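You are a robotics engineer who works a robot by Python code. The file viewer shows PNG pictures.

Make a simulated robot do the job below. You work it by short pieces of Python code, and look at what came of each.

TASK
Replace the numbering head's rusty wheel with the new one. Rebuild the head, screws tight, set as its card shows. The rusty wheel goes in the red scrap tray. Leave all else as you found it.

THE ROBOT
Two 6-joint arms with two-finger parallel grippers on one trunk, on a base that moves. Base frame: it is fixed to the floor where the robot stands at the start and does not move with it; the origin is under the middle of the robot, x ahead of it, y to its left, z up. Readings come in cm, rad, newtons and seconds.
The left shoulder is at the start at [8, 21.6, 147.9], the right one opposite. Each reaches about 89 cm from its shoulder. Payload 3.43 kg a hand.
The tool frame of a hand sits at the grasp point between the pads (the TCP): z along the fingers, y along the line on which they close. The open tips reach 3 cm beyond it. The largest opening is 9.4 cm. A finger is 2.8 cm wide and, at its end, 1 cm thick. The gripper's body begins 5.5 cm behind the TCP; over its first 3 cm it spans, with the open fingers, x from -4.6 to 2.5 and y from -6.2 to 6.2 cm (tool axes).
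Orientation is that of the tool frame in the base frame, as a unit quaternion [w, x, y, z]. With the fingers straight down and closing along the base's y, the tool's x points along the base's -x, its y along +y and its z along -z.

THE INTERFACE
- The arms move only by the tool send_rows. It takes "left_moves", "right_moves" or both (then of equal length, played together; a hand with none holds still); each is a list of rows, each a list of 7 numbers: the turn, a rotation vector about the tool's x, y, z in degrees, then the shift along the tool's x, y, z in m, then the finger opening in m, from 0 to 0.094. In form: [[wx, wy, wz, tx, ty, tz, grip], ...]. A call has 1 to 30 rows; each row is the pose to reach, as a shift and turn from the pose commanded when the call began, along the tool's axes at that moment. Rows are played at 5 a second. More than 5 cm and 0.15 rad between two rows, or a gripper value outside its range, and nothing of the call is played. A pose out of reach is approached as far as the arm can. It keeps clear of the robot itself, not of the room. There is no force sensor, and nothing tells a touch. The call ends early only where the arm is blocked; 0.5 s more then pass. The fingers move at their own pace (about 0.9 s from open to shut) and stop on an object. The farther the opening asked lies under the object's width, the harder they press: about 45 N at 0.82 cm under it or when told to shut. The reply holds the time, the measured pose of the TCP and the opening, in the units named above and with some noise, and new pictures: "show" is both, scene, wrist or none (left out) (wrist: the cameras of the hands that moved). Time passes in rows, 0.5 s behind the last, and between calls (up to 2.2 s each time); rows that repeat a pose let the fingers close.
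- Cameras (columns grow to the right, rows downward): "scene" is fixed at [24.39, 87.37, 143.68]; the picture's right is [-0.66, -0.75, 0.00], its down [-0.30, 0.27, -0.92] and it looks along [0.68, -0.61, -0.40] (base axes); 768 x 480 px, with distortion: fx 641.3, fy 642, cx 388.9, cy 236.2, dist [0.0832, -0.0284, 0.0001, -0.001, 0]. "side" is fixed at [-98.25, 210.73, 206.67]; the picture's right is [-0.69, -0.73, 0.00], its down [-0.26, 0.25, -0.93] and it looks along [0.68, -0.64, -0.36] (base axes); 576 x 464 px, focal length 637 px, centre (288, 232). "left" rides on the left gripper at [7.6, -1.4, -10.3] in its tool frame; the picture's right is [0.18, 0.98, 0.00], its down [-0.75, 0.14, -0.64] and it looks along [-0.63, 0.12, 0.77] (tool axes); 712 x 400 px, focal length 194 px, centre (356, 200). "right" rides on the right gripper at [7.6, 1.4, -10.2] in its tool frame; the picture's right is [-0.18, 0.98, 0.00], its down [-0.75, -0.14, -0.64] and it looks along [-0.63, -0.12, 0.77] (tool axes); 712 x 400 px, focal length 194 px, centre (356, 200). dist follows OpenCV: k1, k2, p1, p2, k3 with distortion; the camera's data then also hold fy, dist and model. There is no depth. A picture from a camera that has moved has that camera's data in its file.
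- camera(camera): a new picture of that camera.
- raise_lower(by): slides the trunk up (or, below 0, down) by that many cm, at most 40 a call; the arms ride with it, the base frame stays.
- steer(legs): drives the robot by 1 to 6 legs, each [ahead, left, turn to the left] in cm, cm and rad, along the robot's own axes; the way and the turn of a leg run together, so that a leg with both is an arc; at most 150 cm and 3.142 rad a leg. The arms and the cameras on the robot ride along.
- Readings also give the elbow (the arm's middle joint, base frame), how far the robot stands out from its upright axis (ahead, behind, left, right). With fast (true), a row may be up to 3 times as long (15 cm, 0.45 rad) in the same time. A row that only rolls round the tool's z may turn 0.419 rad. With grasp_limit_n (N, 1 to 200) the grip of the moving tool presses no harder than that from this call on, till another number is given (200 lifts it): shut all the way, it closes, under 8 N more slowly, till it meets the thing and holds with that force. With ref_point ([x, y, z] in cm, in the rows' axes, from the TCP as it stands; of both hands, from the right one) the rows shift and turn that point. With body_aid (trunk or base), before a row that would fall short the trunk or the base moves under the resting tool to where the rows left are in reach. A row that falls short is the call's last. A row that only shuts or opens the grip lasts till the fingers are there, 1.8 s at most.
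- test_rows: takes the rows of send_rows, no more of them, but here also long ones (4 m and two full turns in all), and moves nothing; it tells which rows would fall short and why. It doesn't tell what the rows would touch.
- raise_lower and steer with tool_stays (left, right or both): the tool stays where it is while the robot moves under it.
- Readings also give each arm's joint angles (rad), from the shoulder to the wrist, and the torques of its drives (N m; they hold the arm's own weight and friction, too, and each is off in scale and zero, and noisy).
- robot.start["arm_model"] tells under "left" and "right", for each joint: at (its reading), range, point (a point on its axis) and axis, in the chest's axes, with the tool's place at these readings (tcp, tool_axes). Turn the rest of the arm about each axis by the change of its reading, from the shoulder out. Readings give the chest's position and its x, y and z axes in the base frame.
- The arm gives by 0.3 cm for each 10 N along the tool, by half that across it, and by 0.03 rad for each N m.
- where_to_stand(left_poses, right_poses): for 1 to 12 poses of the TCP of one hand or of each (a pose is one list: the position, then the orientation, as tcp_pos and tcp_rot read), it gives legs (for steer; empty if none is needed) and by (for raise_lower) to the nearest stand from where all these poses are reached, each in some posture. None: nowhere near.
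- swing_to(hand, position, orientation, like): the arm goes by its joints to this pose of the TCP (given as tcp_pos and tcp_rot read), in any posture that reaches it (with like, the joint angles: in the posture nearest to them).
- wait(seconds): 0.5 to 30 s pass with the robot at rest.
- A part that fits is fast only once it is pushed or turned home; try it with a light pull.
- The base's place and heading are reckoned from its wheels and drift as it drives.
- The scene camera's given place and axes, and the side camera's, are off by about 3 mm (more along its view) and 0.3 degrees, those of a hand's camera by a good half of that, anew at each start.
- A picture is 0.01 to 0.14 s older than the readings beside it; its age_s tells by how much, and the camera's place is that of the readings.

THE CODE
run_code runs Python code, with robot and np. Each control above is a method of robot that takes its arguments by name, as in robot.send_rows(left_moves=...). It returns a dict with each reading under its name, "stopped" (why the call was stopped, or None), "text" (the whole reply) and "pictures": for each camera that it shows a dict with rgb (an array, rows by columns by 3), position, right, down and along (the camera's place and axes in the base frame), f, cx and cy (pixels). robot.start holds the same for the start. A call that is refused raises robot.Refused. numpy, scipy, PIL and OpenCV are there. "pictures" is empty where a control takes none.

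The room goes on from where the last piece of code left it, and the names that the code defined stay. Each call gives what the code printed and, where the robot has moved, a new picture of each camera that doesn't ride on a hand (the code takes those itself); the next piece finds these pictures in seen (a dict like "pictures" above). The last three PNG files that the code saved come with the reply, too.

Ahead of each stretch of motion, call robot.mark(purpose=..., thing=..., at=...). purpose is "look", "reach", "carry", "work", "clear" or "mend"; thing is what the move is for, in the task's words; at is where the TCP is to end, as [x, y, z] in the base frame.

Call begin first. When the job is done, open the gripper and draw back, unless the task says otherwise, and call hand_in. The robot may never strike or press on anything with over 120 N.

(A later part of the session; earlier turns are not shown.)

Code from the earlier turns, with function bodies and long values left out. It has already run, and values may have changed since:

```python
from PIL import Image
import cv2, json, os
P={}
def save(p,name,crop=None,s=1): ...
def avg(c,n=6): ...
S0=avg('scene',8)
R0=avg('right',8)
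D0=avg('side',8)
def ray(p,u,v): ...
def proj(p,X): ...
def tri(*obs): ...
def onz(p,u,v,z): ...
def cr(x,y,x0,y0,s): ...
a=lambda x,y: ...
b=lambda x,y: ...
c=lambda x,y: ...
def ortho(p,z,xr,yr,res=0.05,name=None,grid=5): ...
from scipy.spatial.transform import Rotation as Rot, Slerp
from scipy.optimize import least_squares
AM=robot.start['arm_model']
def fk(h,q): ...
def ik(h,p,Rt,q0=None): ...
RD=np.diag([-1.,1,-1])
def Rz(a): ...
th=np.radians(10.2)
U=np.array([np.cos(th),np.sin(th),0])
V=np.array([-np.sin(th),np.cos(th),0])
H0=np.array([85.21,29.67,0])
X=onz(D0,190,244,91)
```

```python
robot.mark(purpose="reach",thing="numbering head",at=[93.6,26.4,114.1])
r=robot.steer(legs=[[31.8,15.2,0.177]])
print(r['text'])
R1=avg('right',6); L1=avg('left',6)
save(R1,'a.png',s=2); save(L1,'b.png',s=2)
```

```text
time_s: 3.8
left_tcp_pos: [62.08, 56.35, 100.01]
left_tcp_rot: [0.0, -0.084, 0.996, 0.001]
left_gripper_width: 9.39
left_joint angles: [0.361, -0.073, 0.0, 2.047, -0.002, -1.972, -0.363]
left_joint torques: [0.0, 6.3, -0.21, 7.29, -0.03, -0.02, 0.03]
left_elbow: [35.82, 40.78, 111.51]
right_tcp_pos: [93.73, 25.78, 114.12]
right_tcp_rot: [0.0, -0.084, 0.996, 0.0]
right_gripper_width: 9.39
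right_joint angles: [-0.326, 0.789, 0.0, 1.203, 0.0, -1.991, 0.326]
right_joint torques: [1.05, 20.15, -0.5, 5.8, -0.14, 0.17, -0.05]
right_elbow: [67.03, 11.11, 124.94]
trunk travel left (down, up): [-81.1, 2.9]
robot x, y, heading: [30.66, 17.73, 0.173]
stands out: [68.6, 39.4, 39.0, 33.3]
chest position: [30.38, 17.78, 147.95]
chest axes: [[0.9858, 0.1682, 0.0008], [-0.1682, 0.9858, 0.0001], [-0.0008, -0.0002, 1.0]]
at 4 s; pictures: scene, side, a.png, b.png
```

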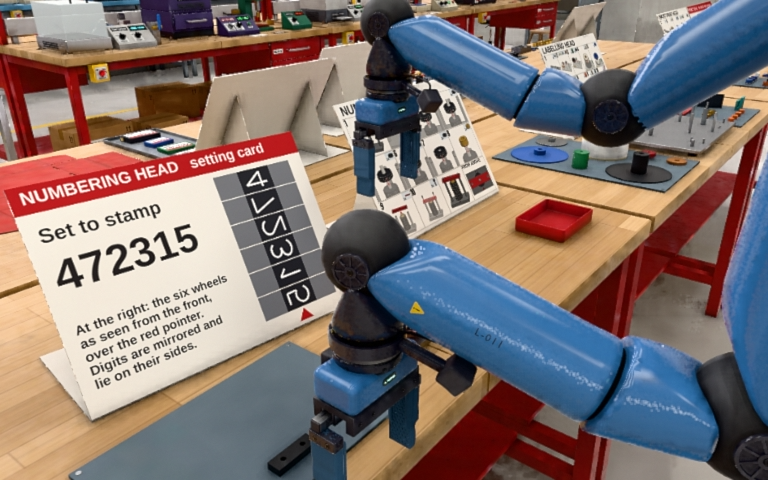

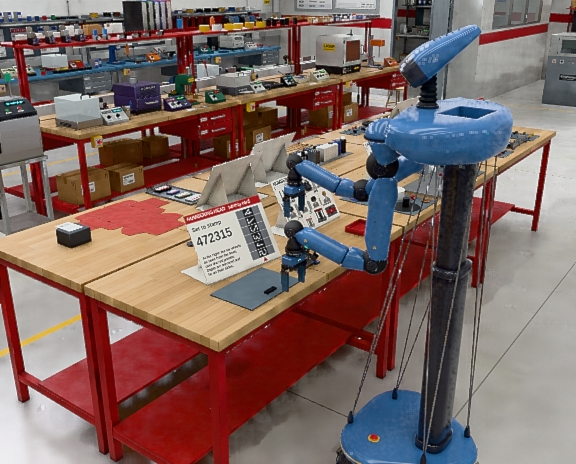

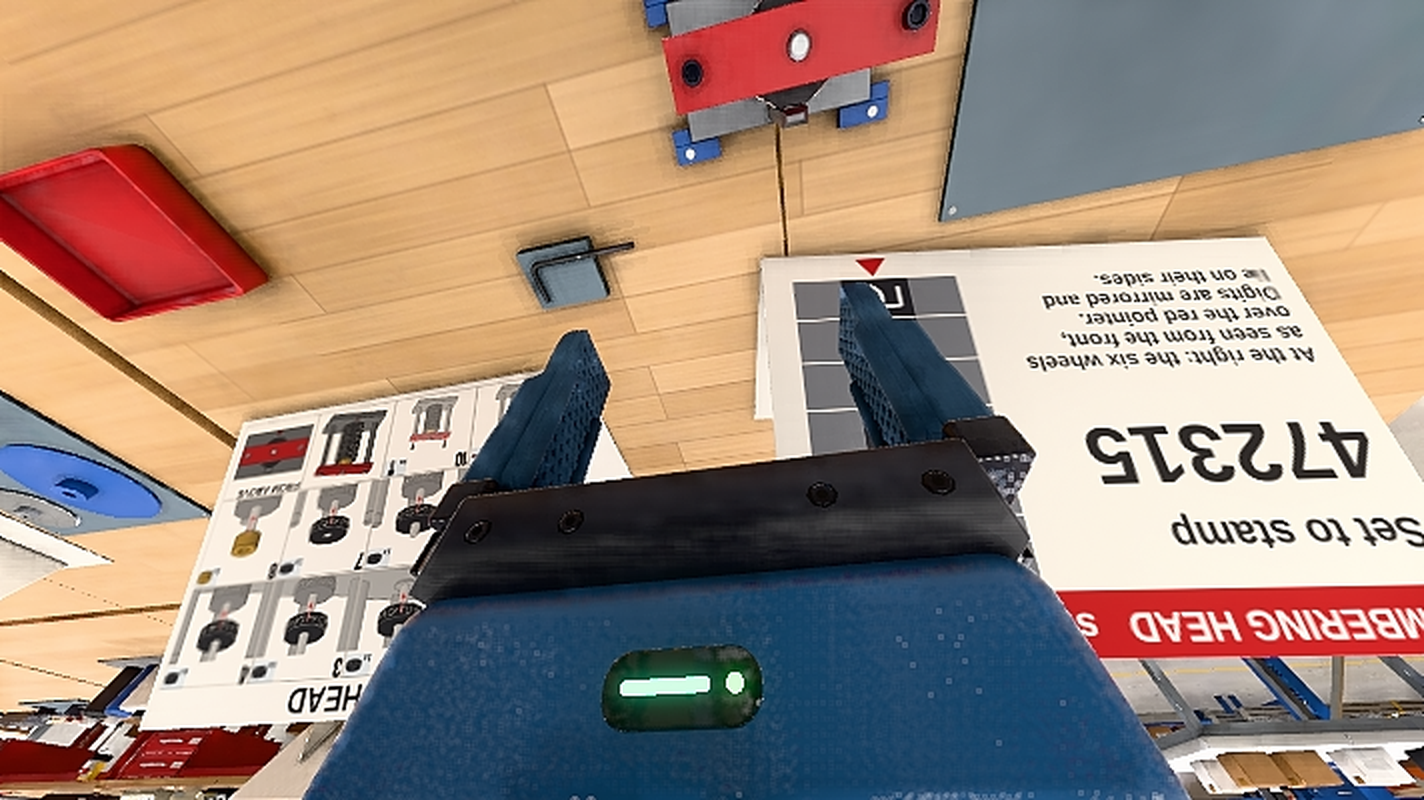

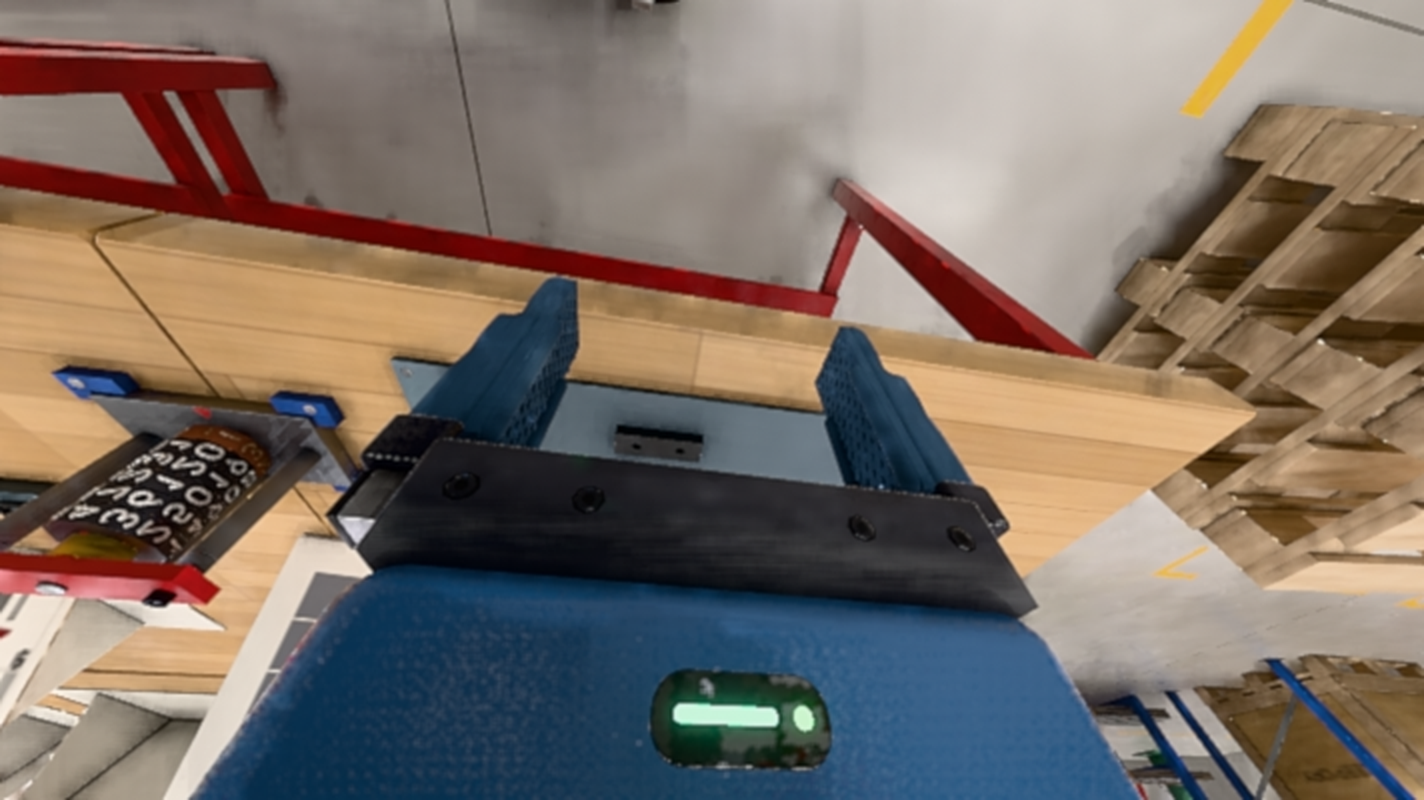

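```python
save(R1,'a.png',(310,0,490,100),8)
save(R1,'b.png',(240,100,340,170),12)
save(D0,'c.png',(170,225,215,265),22)
```

```text
at 4 s; pictures: a.png, b.png, c.png
```

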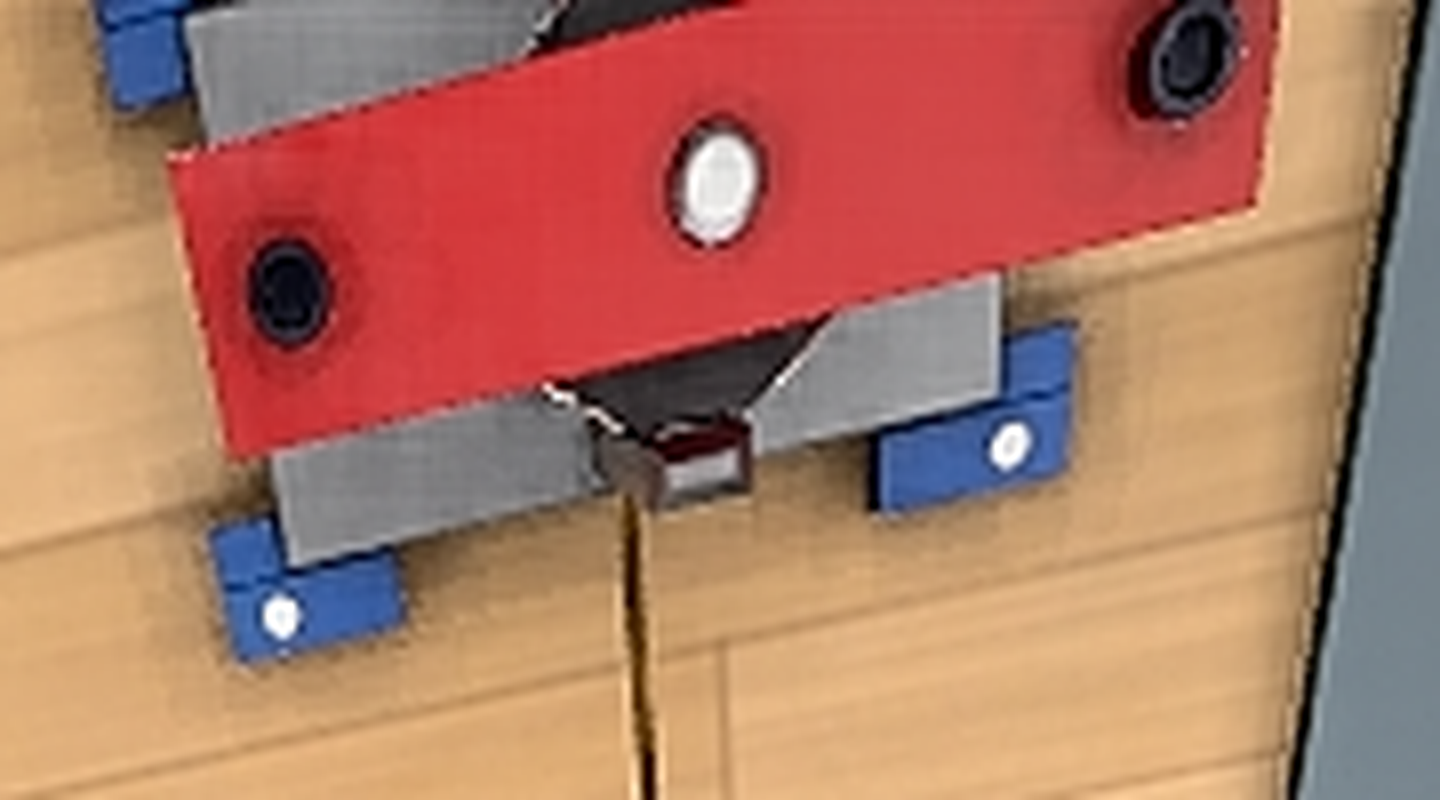

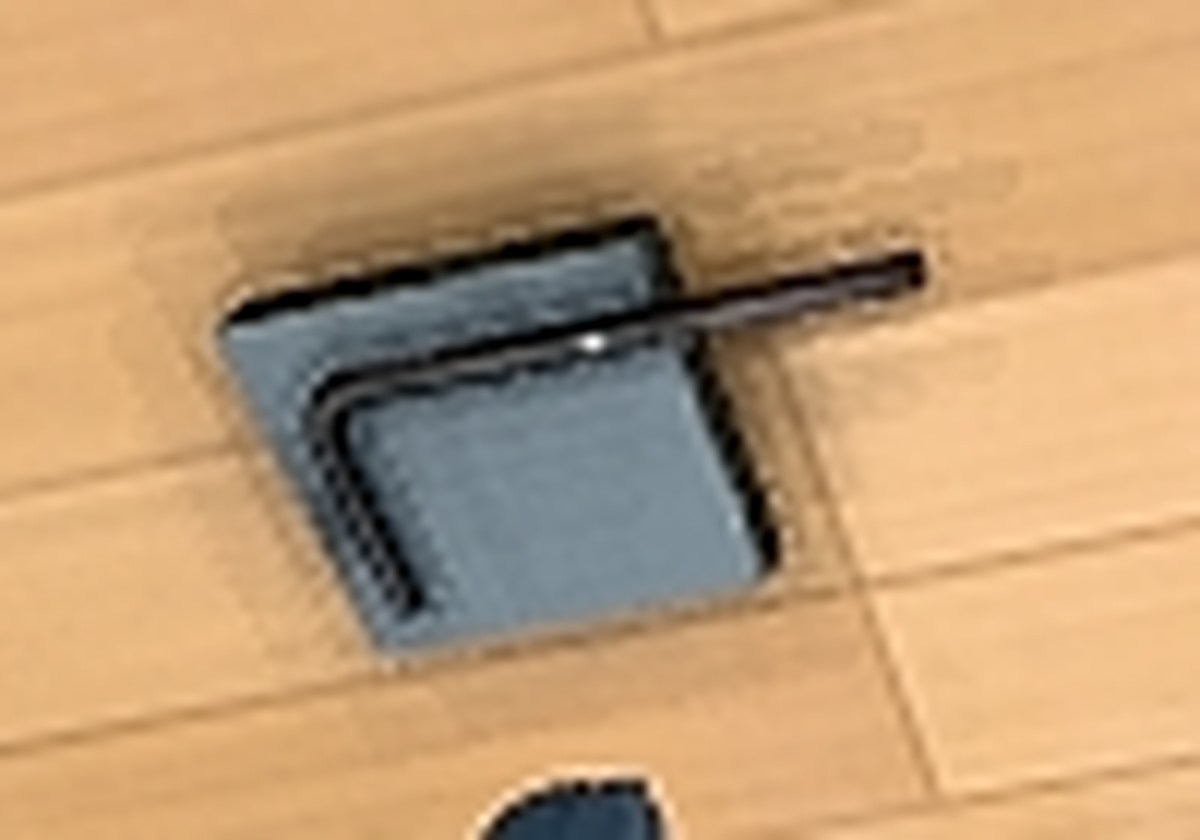

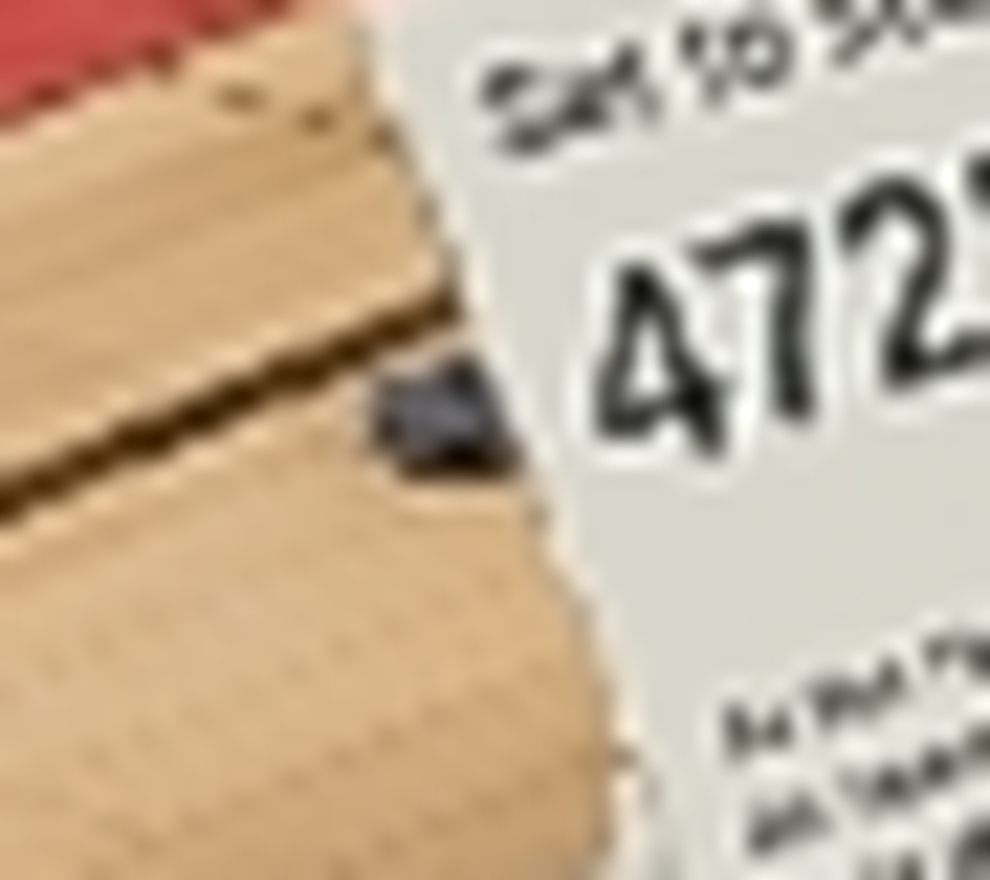

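```python
def uv_(X): return np.round([(X-H0)@U,(X-H0)@V,X[2]],1)
for n,px in [('front-left corner',(218.5,342)),('seam left end',(85,286)),('dark',(190,244.5)),('card TL',(184.5,217))]:
    X=onz(D0,*px,91.0); print(n,X,uv_(X))
ortho(D0,91,(40,230),(-90,140),0.17,'a.png',grid=10)
ortho(S0,90.3,(60,200),(-90,100),0.14,'b.png',grid=10)
save(D0,'c.png',(0,130,576,464),2.6)
```

```text
front-left corner [58.65 95.99 91.  ] [-14.4  70.   91. ]
seam left end [131.7  108.97  91.  ] [59.8 69.8 91. ]
dark [139.26  51.21  91.  ] [57.  11.6 91. ]
card TL [173.33  30.78  91.  ] [ 86.9 -14.5  91. ]
at 4 s; pictures: a.png, b.png, c.png
```

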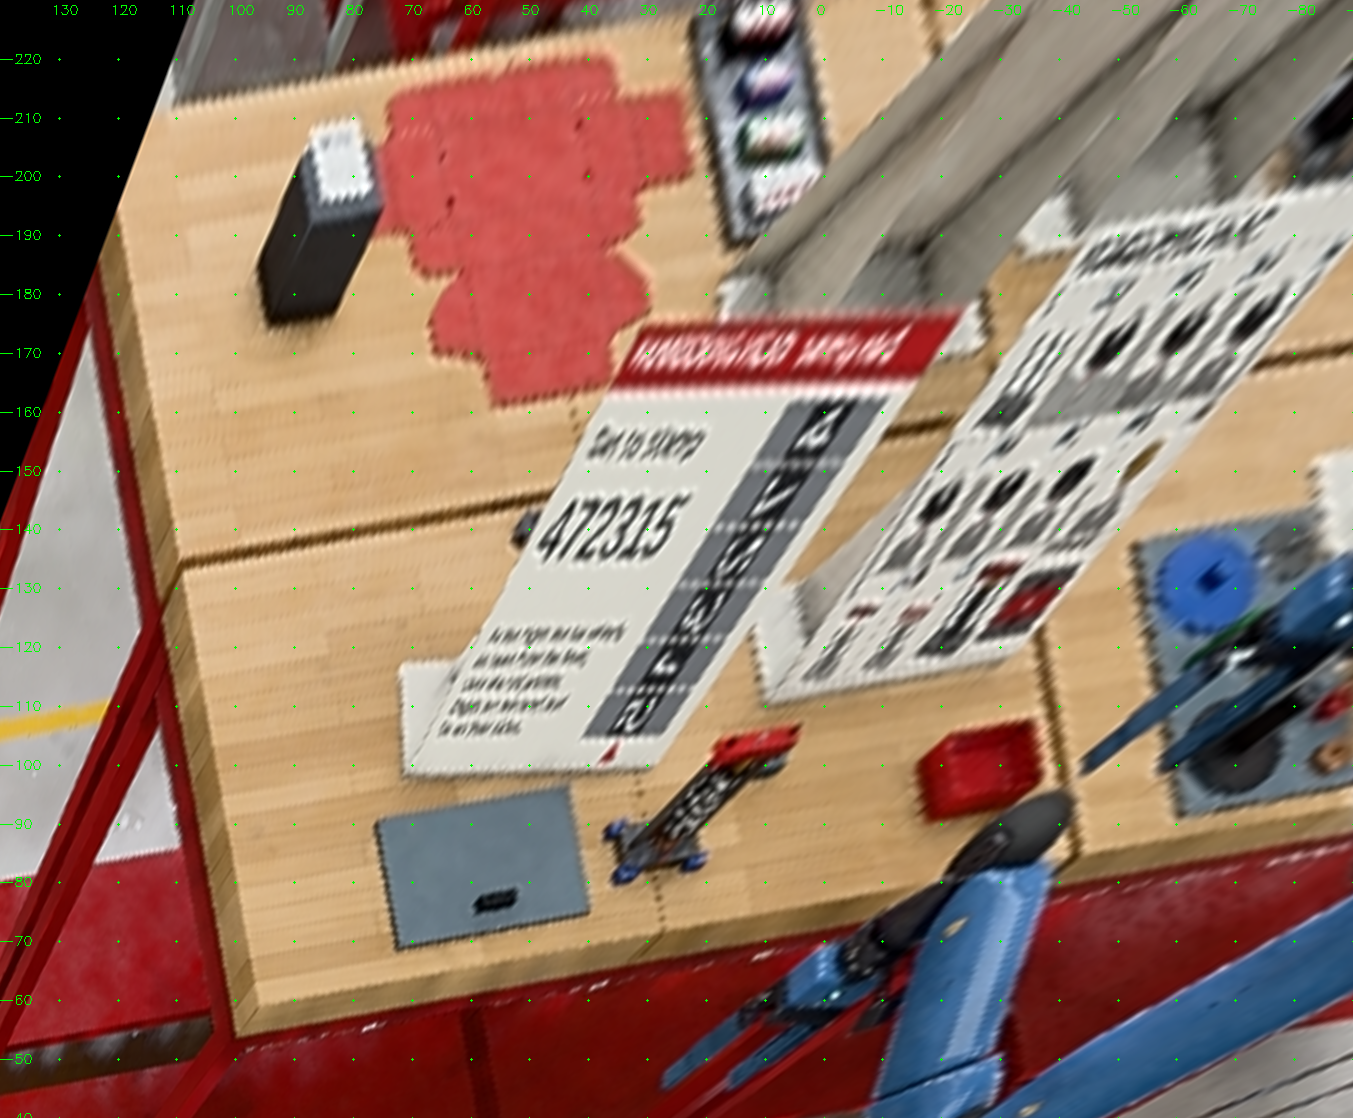

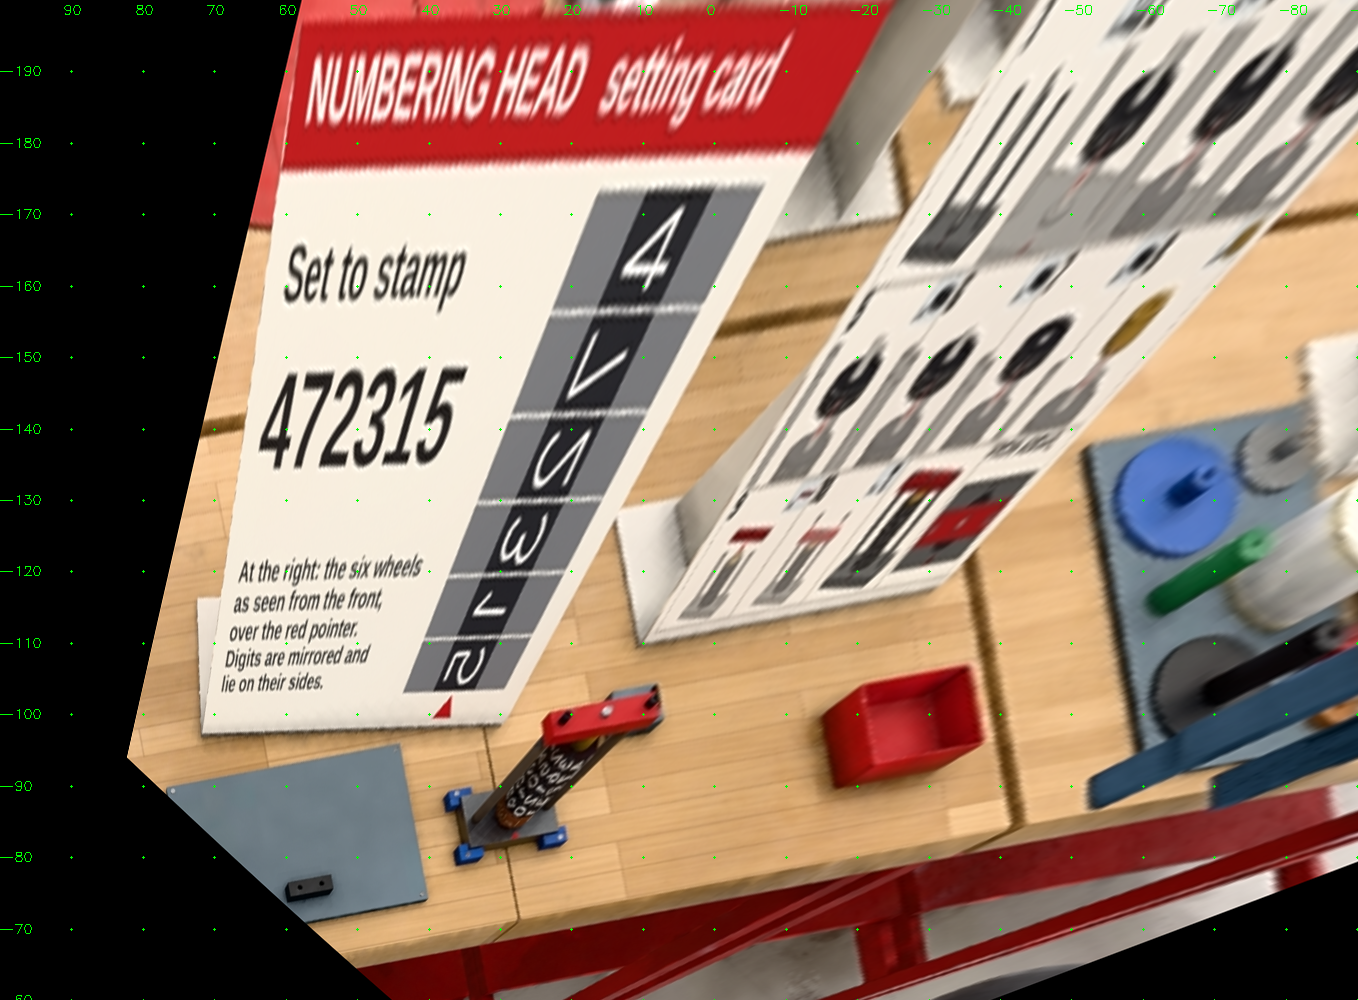

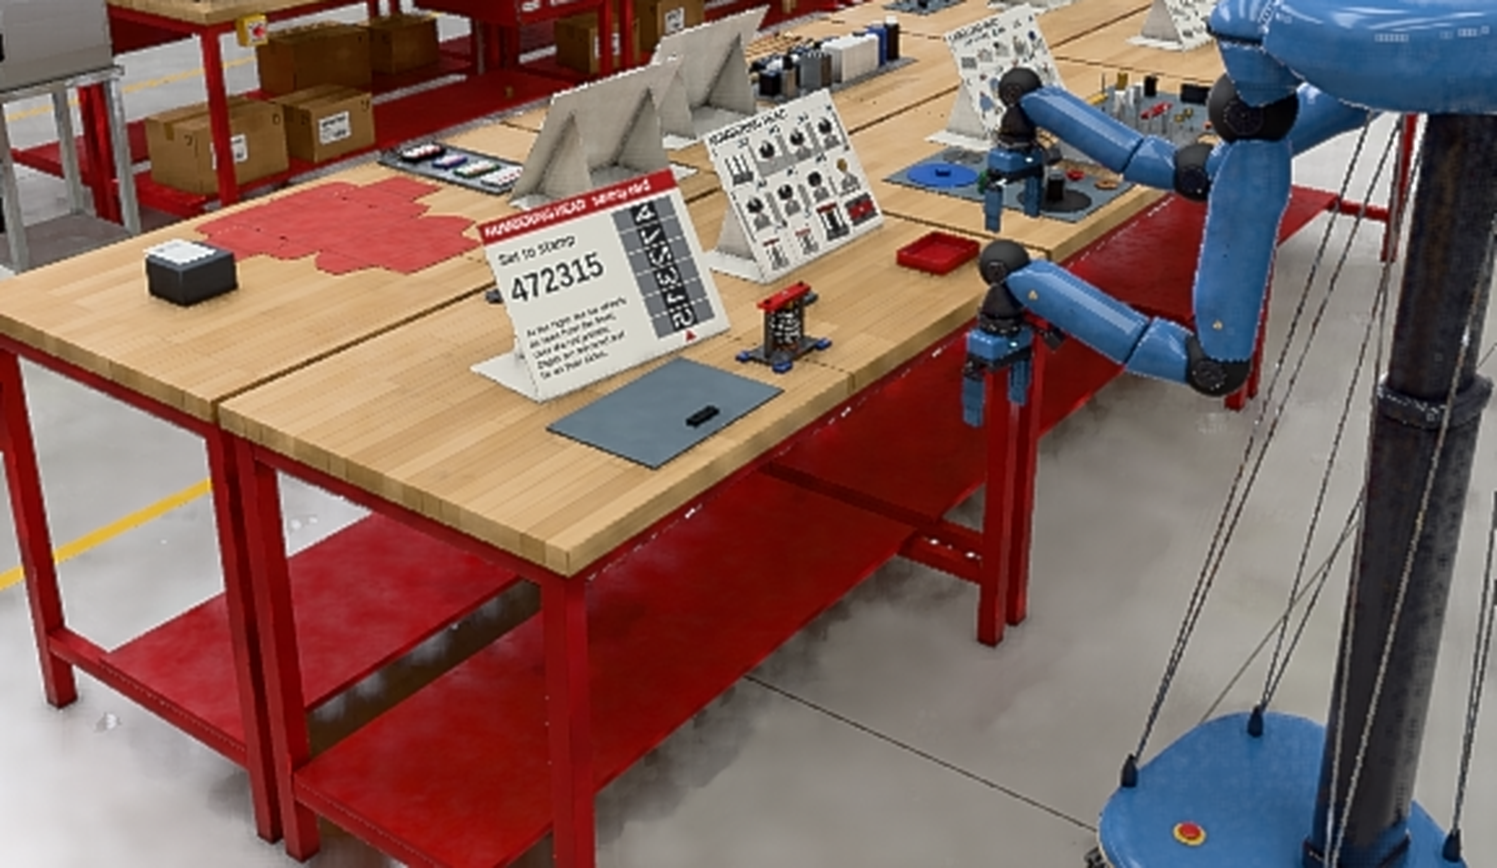

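```python
r=robot.camera(camera='right'); print(r.keys())
def q2R(q): return Rot.from_quat([q[1],q[2],q[3],q[0]]).as_matrix()
def R2q(R): q=Rot.from_matrix(R).as_quat(); return [q[3],q[0],q[1],q[2]]
for i in range(6):
    r=robot.camera(camera='right'); p=r['pictures']['right']
    print(r.get('time_s'),r.get('right_tcp_pos'),r.get('right_tcp_rot'),p['position'],p['along'],r.get('right_joint torques'))
print(D0['rgb'][238:250,184:196].mean(2).round().astype(int))
```

```text
dict_keys(['stopped', 'text', 'taken', 'pictures'])
None None None [ 85.99  25.95 124.35] [ 0.6419 -0.0113 -0.7667] None
None None None [ 85.99  25.95 124.35] [ 0.6419 -0.0113 -0.7667] None
None None None [ 85.99  25.95 124.35] [ 0.6419 -0.0113 -0.7667] None
None None None [ 85.99  25.95 124.35] [ 0.6419 -0.0113 -0.7667] None
None None None [ 85.99  25.95 124.35] [ 0.6419 -0.0113 -0.7667] None
None None None [ 85.99  25.95 124.35] [ 0.6419 -0.0113 -0.7667] None
[[176 179 185 187 158 109  86 217 217 212 211 211]
 [186 186 139  81  64  61  77 184 217 213 211 212]
 [132  73  53  57  74 137 163 192 224 215 211 213]
 [ 48  55  71 141 175 156  93 101 213 219 212 214]
 [ 74 153 162 102  99  96  59  52 153 224 214 216]
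 [178 178 150  94  97  98  99  78 112 221 217 216]
 [165 169 153  57  79  88  92  83  76 185 222 217]
 [157 163 137  98  80  64  23  19  58 113 224 217]
 [173 173 172 169  81  56  54  48  61 123 196 215]
 [176 172 168 174 180 186 177 176 178 174 186 216]
 [177 175 174 172 165 174 174 173 174 173 152 215]
 [176 171 170 176 177 175 175 175 174 173 174 222]]
at 4 s; pictures: none, as the robot has not moved
```

```python
ra=lambda x,y:(R1,*cr(x,y,310,0,8)); rb=lambda x,y:(R1,*cr(x,y,240,100,12)); l2=lambda x,y:(L1,*cr(x,y,0,0,2))
print('shaft',tri(ra(718,178),l2(50,590)), onz(*ra(718,178),101.2))
print('screwL',tri(ra(1193,57),l2(155,601)), onz(*ra(1193,57),101.45))
print('screwR',onz(*ra(288,291),101.45))
for n,px in [('tip',(925,270)),('long near bend',(380,385)),('short tip',(412,610)),('short near bend',(325,430))]:
    X=onz(*rb(*px),91.8); print(n,X,uv_(X))
for px in [(222,330),(645,238),(765,575),(390,655)]:
    X=onz(*rb(*px),91.6); print('pad',X,uv_(X))
sb=lambda x,y:(S0,*cr(x,y,390,245,16))
print(tri(rb(765,575),sb(197,345)), tri(rb(222,330),sb(862,275)), tri(rb(390,655),sb(500,168)))
st=r0={}
st=robot.start
last=None
def meas(r,h): return np.array(r[h+'_tcp_pos'],float), q2R(r[h+'_tcp_rot'])
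CMD={'left':[np.array([62.08,56.35,100.0]),Rz(9.65)@RD],'right':[np.array([93.73,25.78,114.12]),Rz(9.65)@RD]}
GR={'left':9.4,'right':9.4}
CAMT={'left':np.array([7.6,-1.4,-10.3]),'right':np.array([7.6,1.4,-10.2])}
def camrel(p,pos,R):
    return dict(position=R.T@(p['position']-pos),right=R.T@p['right'],down=R.T@p['down'],along=R.T@p['along'],f=p['f'],cx=p['cx'],cy=p['cy'])
CT={'left':camrel(L1,*CMD['left']),'right':camrel(R1,*CMD['right'])}
print(CT)
def camat(h,pos,R):
    c=CT[h]; return dict(position=pos+R@c['position'],right=R@c['right'],down=R@c['down'],along=R@c['along'],f=c['f'],cx=c['cx'],cy=c['cy'])
for z in (104,108,112):
    cam=camat('right',np.array([96.5,15.5,z]),Rz(100)@RD)
    print(z,cam['position'],proj(cam,[139.3,51.2,91]),proj(cam,[96.5,15.5,91.8]))
```

```text
shaft (array([ 84.86,  29.51, 101.57]), [0.25, 0.25]) [ 85.    29.77 101.2 ]
screwL (array([ 84.03,  34.21, 101.8 ]), [0.28, 0.28]) [ 84.16  34.59 101.45]
screwR [ 85.87  25.   101.45]
tip [96.49 19.31 91.8 ] [  9.3 -12.2  91.8]
long near bend [97.93 11.41 91.8 ] [  9.3 -20.2  91.8]
short tip [101.32  10.88  91.8 ] [ 12.5 -21.3  91.8]
short near bend [98.56 10.44 91.8 ] [  9.7 -21.3  91.8]
pad [97.2   9.35 91.6 ] [  8.2 -22.1  91.6]
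pad [96.06 15.53 91.6 ] [  8.2 -15.8  91.6]
pad [100.95  16.22  91.6 ] [ 13.1 -16.   91.6]
pad [102.15  10.24  91.6 ] [ 13.2 -22.1  91.6]
(array([100.95,  16.31,  91.72]), [0.07, 0.07]) (array([97.15,  9.47, 91.8 ]), [0.03, 0.03]) (array([102.19,  10.29,  91.61]), [0.07, 0.07])
{'left': {'position': array([  7.64299791,  -1.52032331, -10.37      ]), 'right': array([ 0.18309411,  0.98310268, -0.0013    ]), 'down': array([-0.75312863,  0.13942657, -0.6429    ]), 'along': array([-0.63183216,  0.11866563,  0.7659    ]), 'f': 194.2, 'cx': 356.0, 'cy': 200.0}, 'right': {'position': array([  7.60198304,   1.46504396, -10.23      ]), 'right': array([-1.84766156e-01,  9.82834797e-01,  2.00000000e-04]), 'down': array([-0.75352324, -0.1416163 , -0.642     ]), 'along': array([-0.63092299, -0.11874124,  0.7667    ]), 'f': 194.2, 'cx': 356.0, 'cy': 200.0}}
104 [ 96.37728385   7.75910595 114.23      ] [176.9400204  279.17892938] [355.72998804 125.84710904]
108 [ 96.37728385   7.75910595 118.23      ] [188.13162038 264.07065126] [355.7689604  115.09604488]
112 [ 96.37728385   7.75910595 122.23      ] [198.00687316 250.73939695] [355.79948636 106.67503767]
at 4 s; pictures: none, as the robot has not moved
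```

```python
from scipy.interpolate import PchipInterpolator
def rel_rows(h,poses):
    p0,R0_=CMD[h]; rows=[]
    for p,R,g in poses:
        rv=np.degrees(Rot.from_matrix(R0_.T@R).as_rotvec()); t=R0_.T@(p-p0)/100
        rows.append([float(x) for x in (*rv,*t,min(max(g,0),9.4)/100)])
    return rows
def path(h,wps,v=3.5,w=0.13,n=None,ease=True,start=None):
    """wps: list of (pos,R or None,grip or None). Smooth path, v cm and w rad per row at most."""
    p,R=CMD[h] if start is None else start[:2]; g=GR[h] if start is None else start[2]
    Ps=[np.array(p,float)];Rs=[R];Gs=[g]
    for wp in wps:
        Ps.append(np.array(wp[0],float) if wp[0] is not None else Ps[-1]); Rs.append(wp[1] if len(wp)>1 and wp[1] is not None else Rs[-1]); Gs.append(wp[2] if len(wp)>2 and wp[2] is not None else Gs[-1])
    s=[0]
    for i in range(1,len(Ps)):
        rv=Rot.from_matrix(Rs[i-1].T@Rs[i]).magnitude()
        vi=wps[i-1][3] if len(wps[i-1])>3 else v
        s.append(s[-1]+max(np.linalg.norm(Ps[i]-Ps[i-1])/vi,rv/w,0.3))
    s=np.array(s); sl=Slerp(s,Rot.from_matrix(np.array(Rs)))
    Pi=PchipInterpolator(s,np.array(Ps)) if len(s)>2 else (lambda x: Ps[0]+(Ps[1]-Ps[0])*x/s[-1])
    N=n or max(1,int(np.ceil(s[-1]+(1.5 if ease and s[-1]>1 else 0))))
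    while True:
        wts=np.ones(N)
        if ease and N>=3: wts[0]=wts[-1]=0.35; 
        if ease and N>=6: wts[1]=wts[-2]=0.8
        ts=np.clip(np.cumsum(wts)/wts.sum()*s[-1],0,s[-1])
        out=[(np.array(Pi(t)),sl(t).as_matrix(),float(np.interp(t,s,Gs))) for t in ts]
        pp=[(Ps[0],Rs[0])]+[o[:2] for o in out]
        if all(np.linalg.norm(pp[i+1][0]-pp[i][0])<4.9 and Rot.from_matrix(pp[i][1].T@pp[i+1][1]).magnitude()<0.147 for i in range(N)): return out
        N+=1
LAST={}
def play(left=None,right=None,quiet=False,**kw):
    seq={h:list(x) for h,x in (('left',left),('right',right)) if x}
    N=max(len(x) for x in seq.values())
    for h in seq: seq[h]+= [seq[h][-1]]*(N-len(seq[h]))
    k=int(np.ceil(N/30)); step=int(np.ceil(N/k))
    for i in range(0,N,step):
        args={h+'_moves':rel_rows(h,seq[h][i:i+step]) for h in seq}
        r=robot.send_rows(**args,show='none',**kw); LAST.update(r)
        for h in seq:
            p,R,g=seq[h][min(i+step,N)-1]; CMD[h]=[p,R]; GR[h]=g
        if r['stopped']:
            print('STOPPED',r['text']); break
    if not quiet: report(r,list(seq))
    return r
def report(r,hs):
    for h in hs:
        p,R=meas(r,h); e=np.degrees(Rot.from_matrix(R@CMD[h][1].T).as_rotvec())
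        print(h,'t',r['time_s'],'pos',p,'err',(p-CMD[h][0]).round(2),'rot err',e.round(1),'grip',r[h+'_gripper_width'],'\n   q',r[h+'_joint angles'],'tau',r[h+'_joint torques'],'chest z',r['chest position'][2])
def test(left=None,right=None):
    args={h+'_moves':rel_rows(h,x[:30] if len(x)<=30 else [x[i] for i in np.linspace(0,len(x)-1,30).round().astype(int)]) for h,x in (('left',left),('right',right)) if x}
    print(robot.test_rows(**args)['text'])
pr=path('right',[([96.8,17.5,110],Rz(100.2)@RD)])
print(len(pr)); test(right=pr)
```

```text
14
every row is in reach
at 4 s; pictures: scene, side
```

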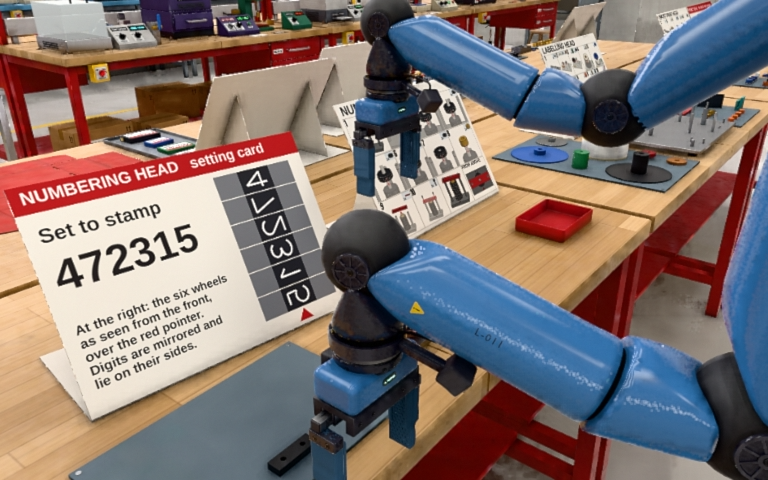

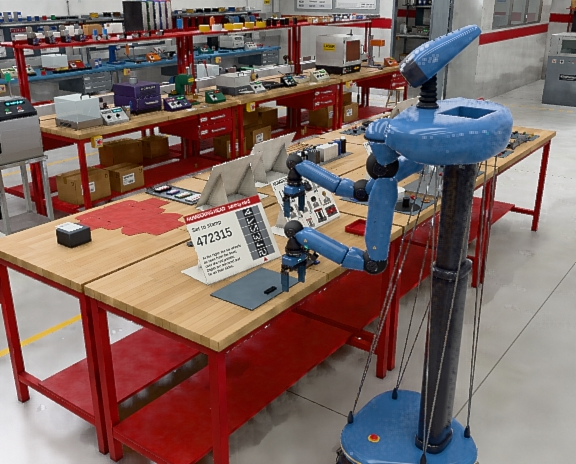

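```python
robot.mark(purpose="reach",thing="hex key",at=[96.8,17.5,110])
r=play(right=pr)
R2=avg('right',6); save(R2,'a.png',s=2); save(R2,'b.png',(130,200,270,300),8)
print(R2['position'],proj(R2,[139.3,51.2,91]))
```

```text
right t 7.0 pos [ 96.72  17.7  109.82] err [-0.08  0.2  -0.18] rot err [-0.1  0.2 -0.1] grip 9.39 
   q [-0.18, 0.735, 0.0, 1.168, -0.002, -1.906, -1.398] tau [0.18, 19.37, -0.52, 5.68, -0.16, 0.27, 0.06] chest z 147.96
[ 96.86  10.02 120.08] [188.63303586 252.92237242]
at 7 s; pictures: scene, side, a.png, b.png
```

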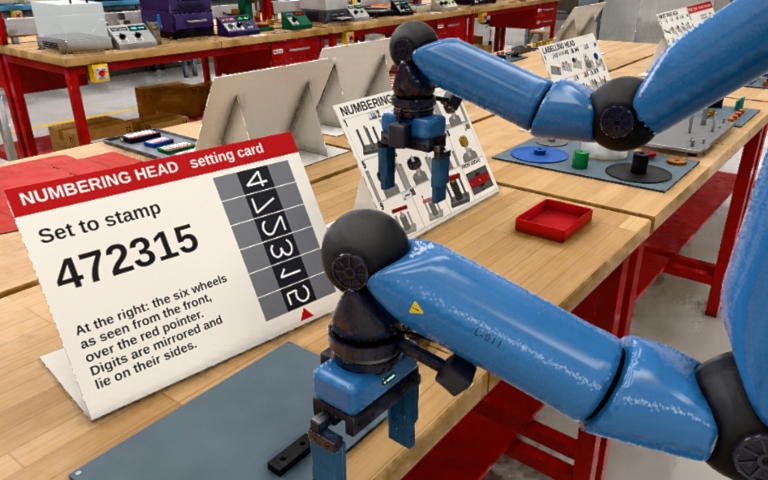

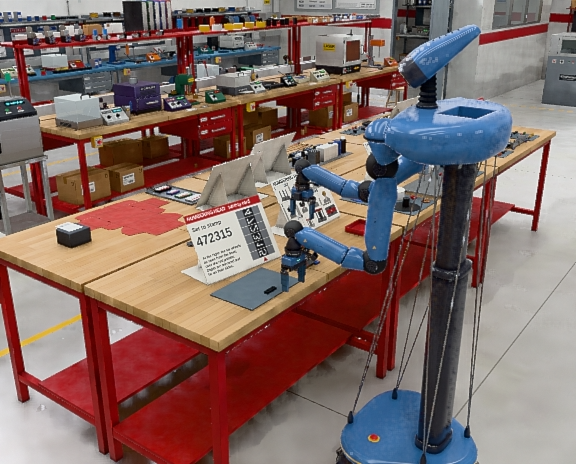

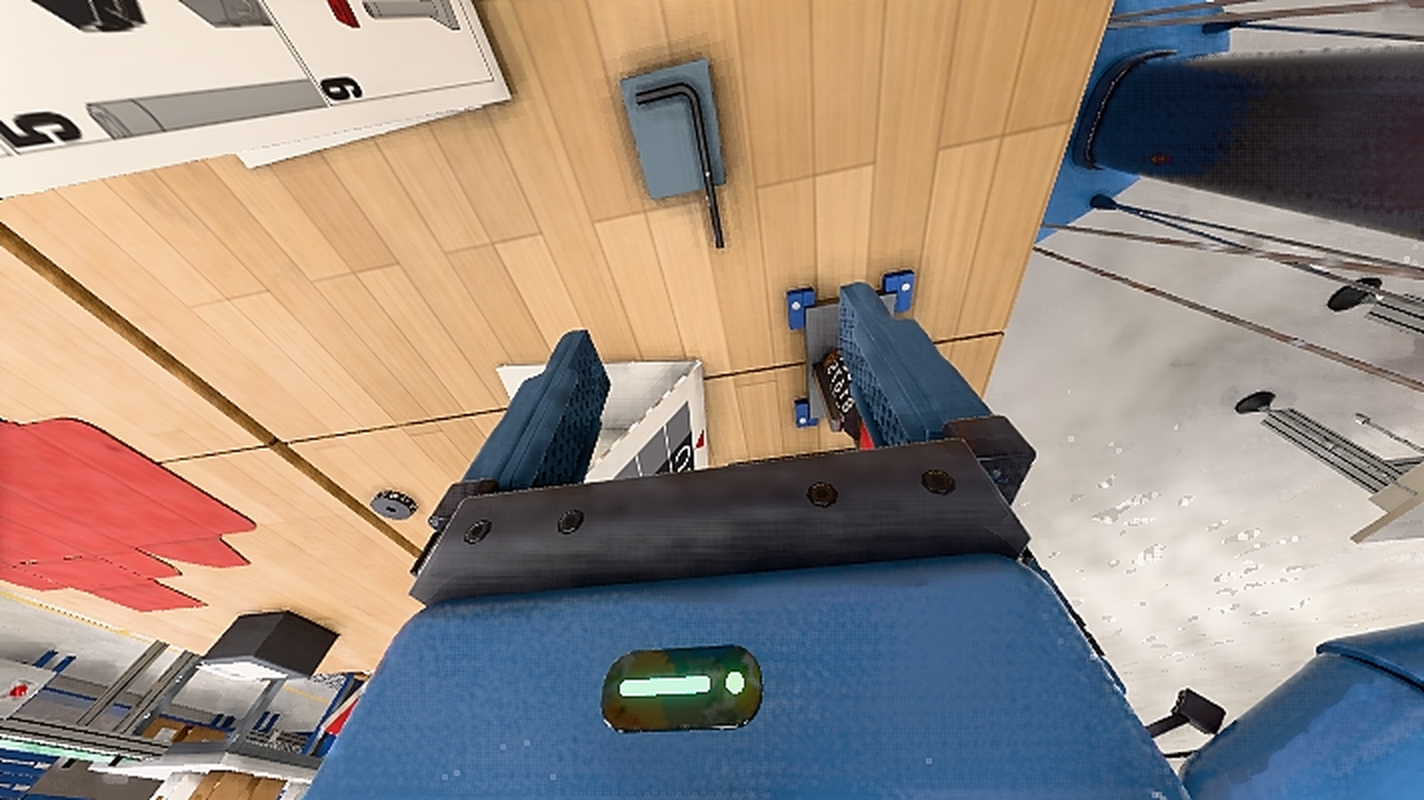

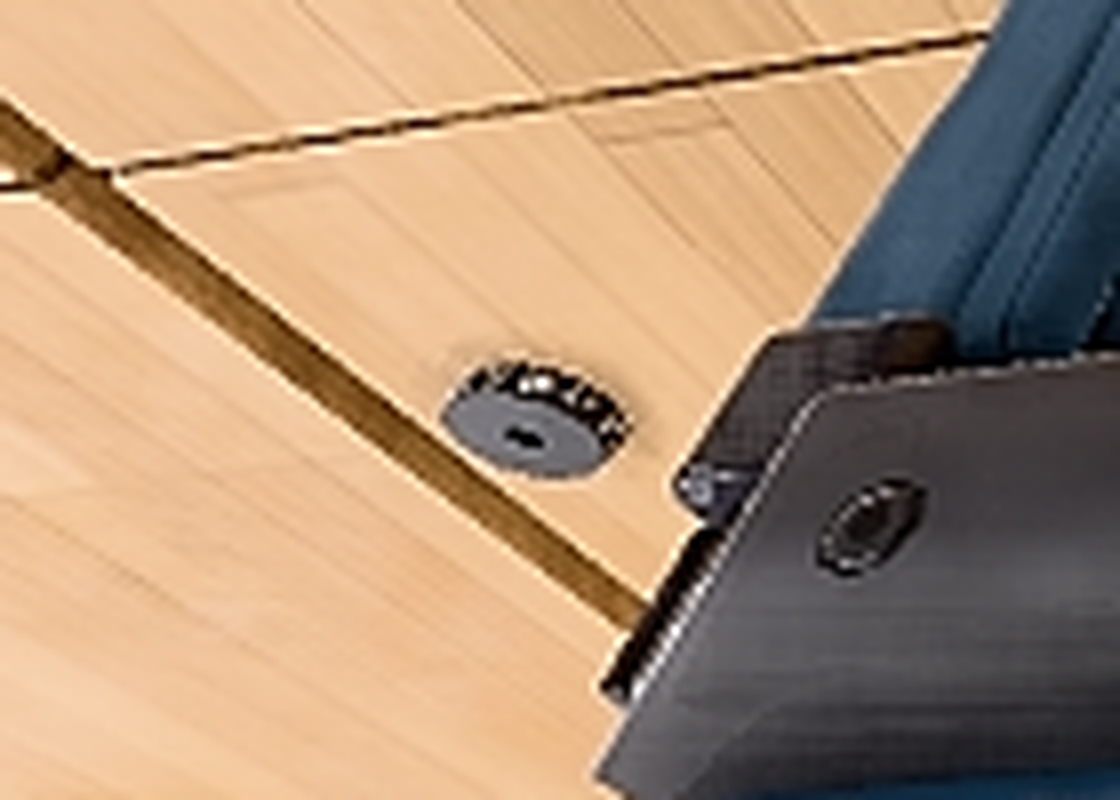

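```python
W=onz(R2,*cr(524,437,130,200,8),91.5); print('wheel',W,uv_(W))
print(tri((R2,*cr(524,437,130,200,8)),(D0,190.5,243)))
L0=P['left']
for n,px0,px1 in [('pal a',(1113,398),(1120,292)),('pal b',(1175,312),(1228,153)),('pal c',(1270,190),None)]:
    print(n,uv_(onz(L0,px0[0]/2,px0[1]/2,0)), None if px1 is None else uv_(onz(L1,px1[0]/2,px1[1]/2,0)))
print('leg foot',uv_(onz(L0,897/2,272/2,0)),uv_(onz(L1,843/2,183/2,0)))
print('corner',uv_(onz(L1,1257/2,411/2,90.3)), uv_(onz(L1,1030/2,580/2,90.3)))
o1=ortho(L0,0,(-60,220),(-20,300),0.3,'a.png',grid=20)
o2=ortho(L1,0,(-60,220),(-20,300),0.3,'b.png',grid=20)
D1=avg('side',4); save(D1,'c.png',(300,330,576,464),5)
print(LAST['stands out'])
```

```text
wheel [137.26  51.    91.5 ] [55.  11.8 91.5]
(array([137.97,  51.5 ,  91.69]), [0.57, 0.57])
pal a [ 36.5 160.4   0. ] [  2.5 158.8   0. ]
pal b [  1.7 156.3   0. ] [-33.  154.7  -0. ]
pal c [-32.5 154.2   0. ] None
leg foot [-10.5  65.5   0. ] [-10.7  65.3   0. ]
corner [-14.6  69.2  90.3] [10.4 71.  90.3]
[71.5, 39.4, 39.0, 33.3]
at 7 s; pictures: a.png, b.png, c.png
```

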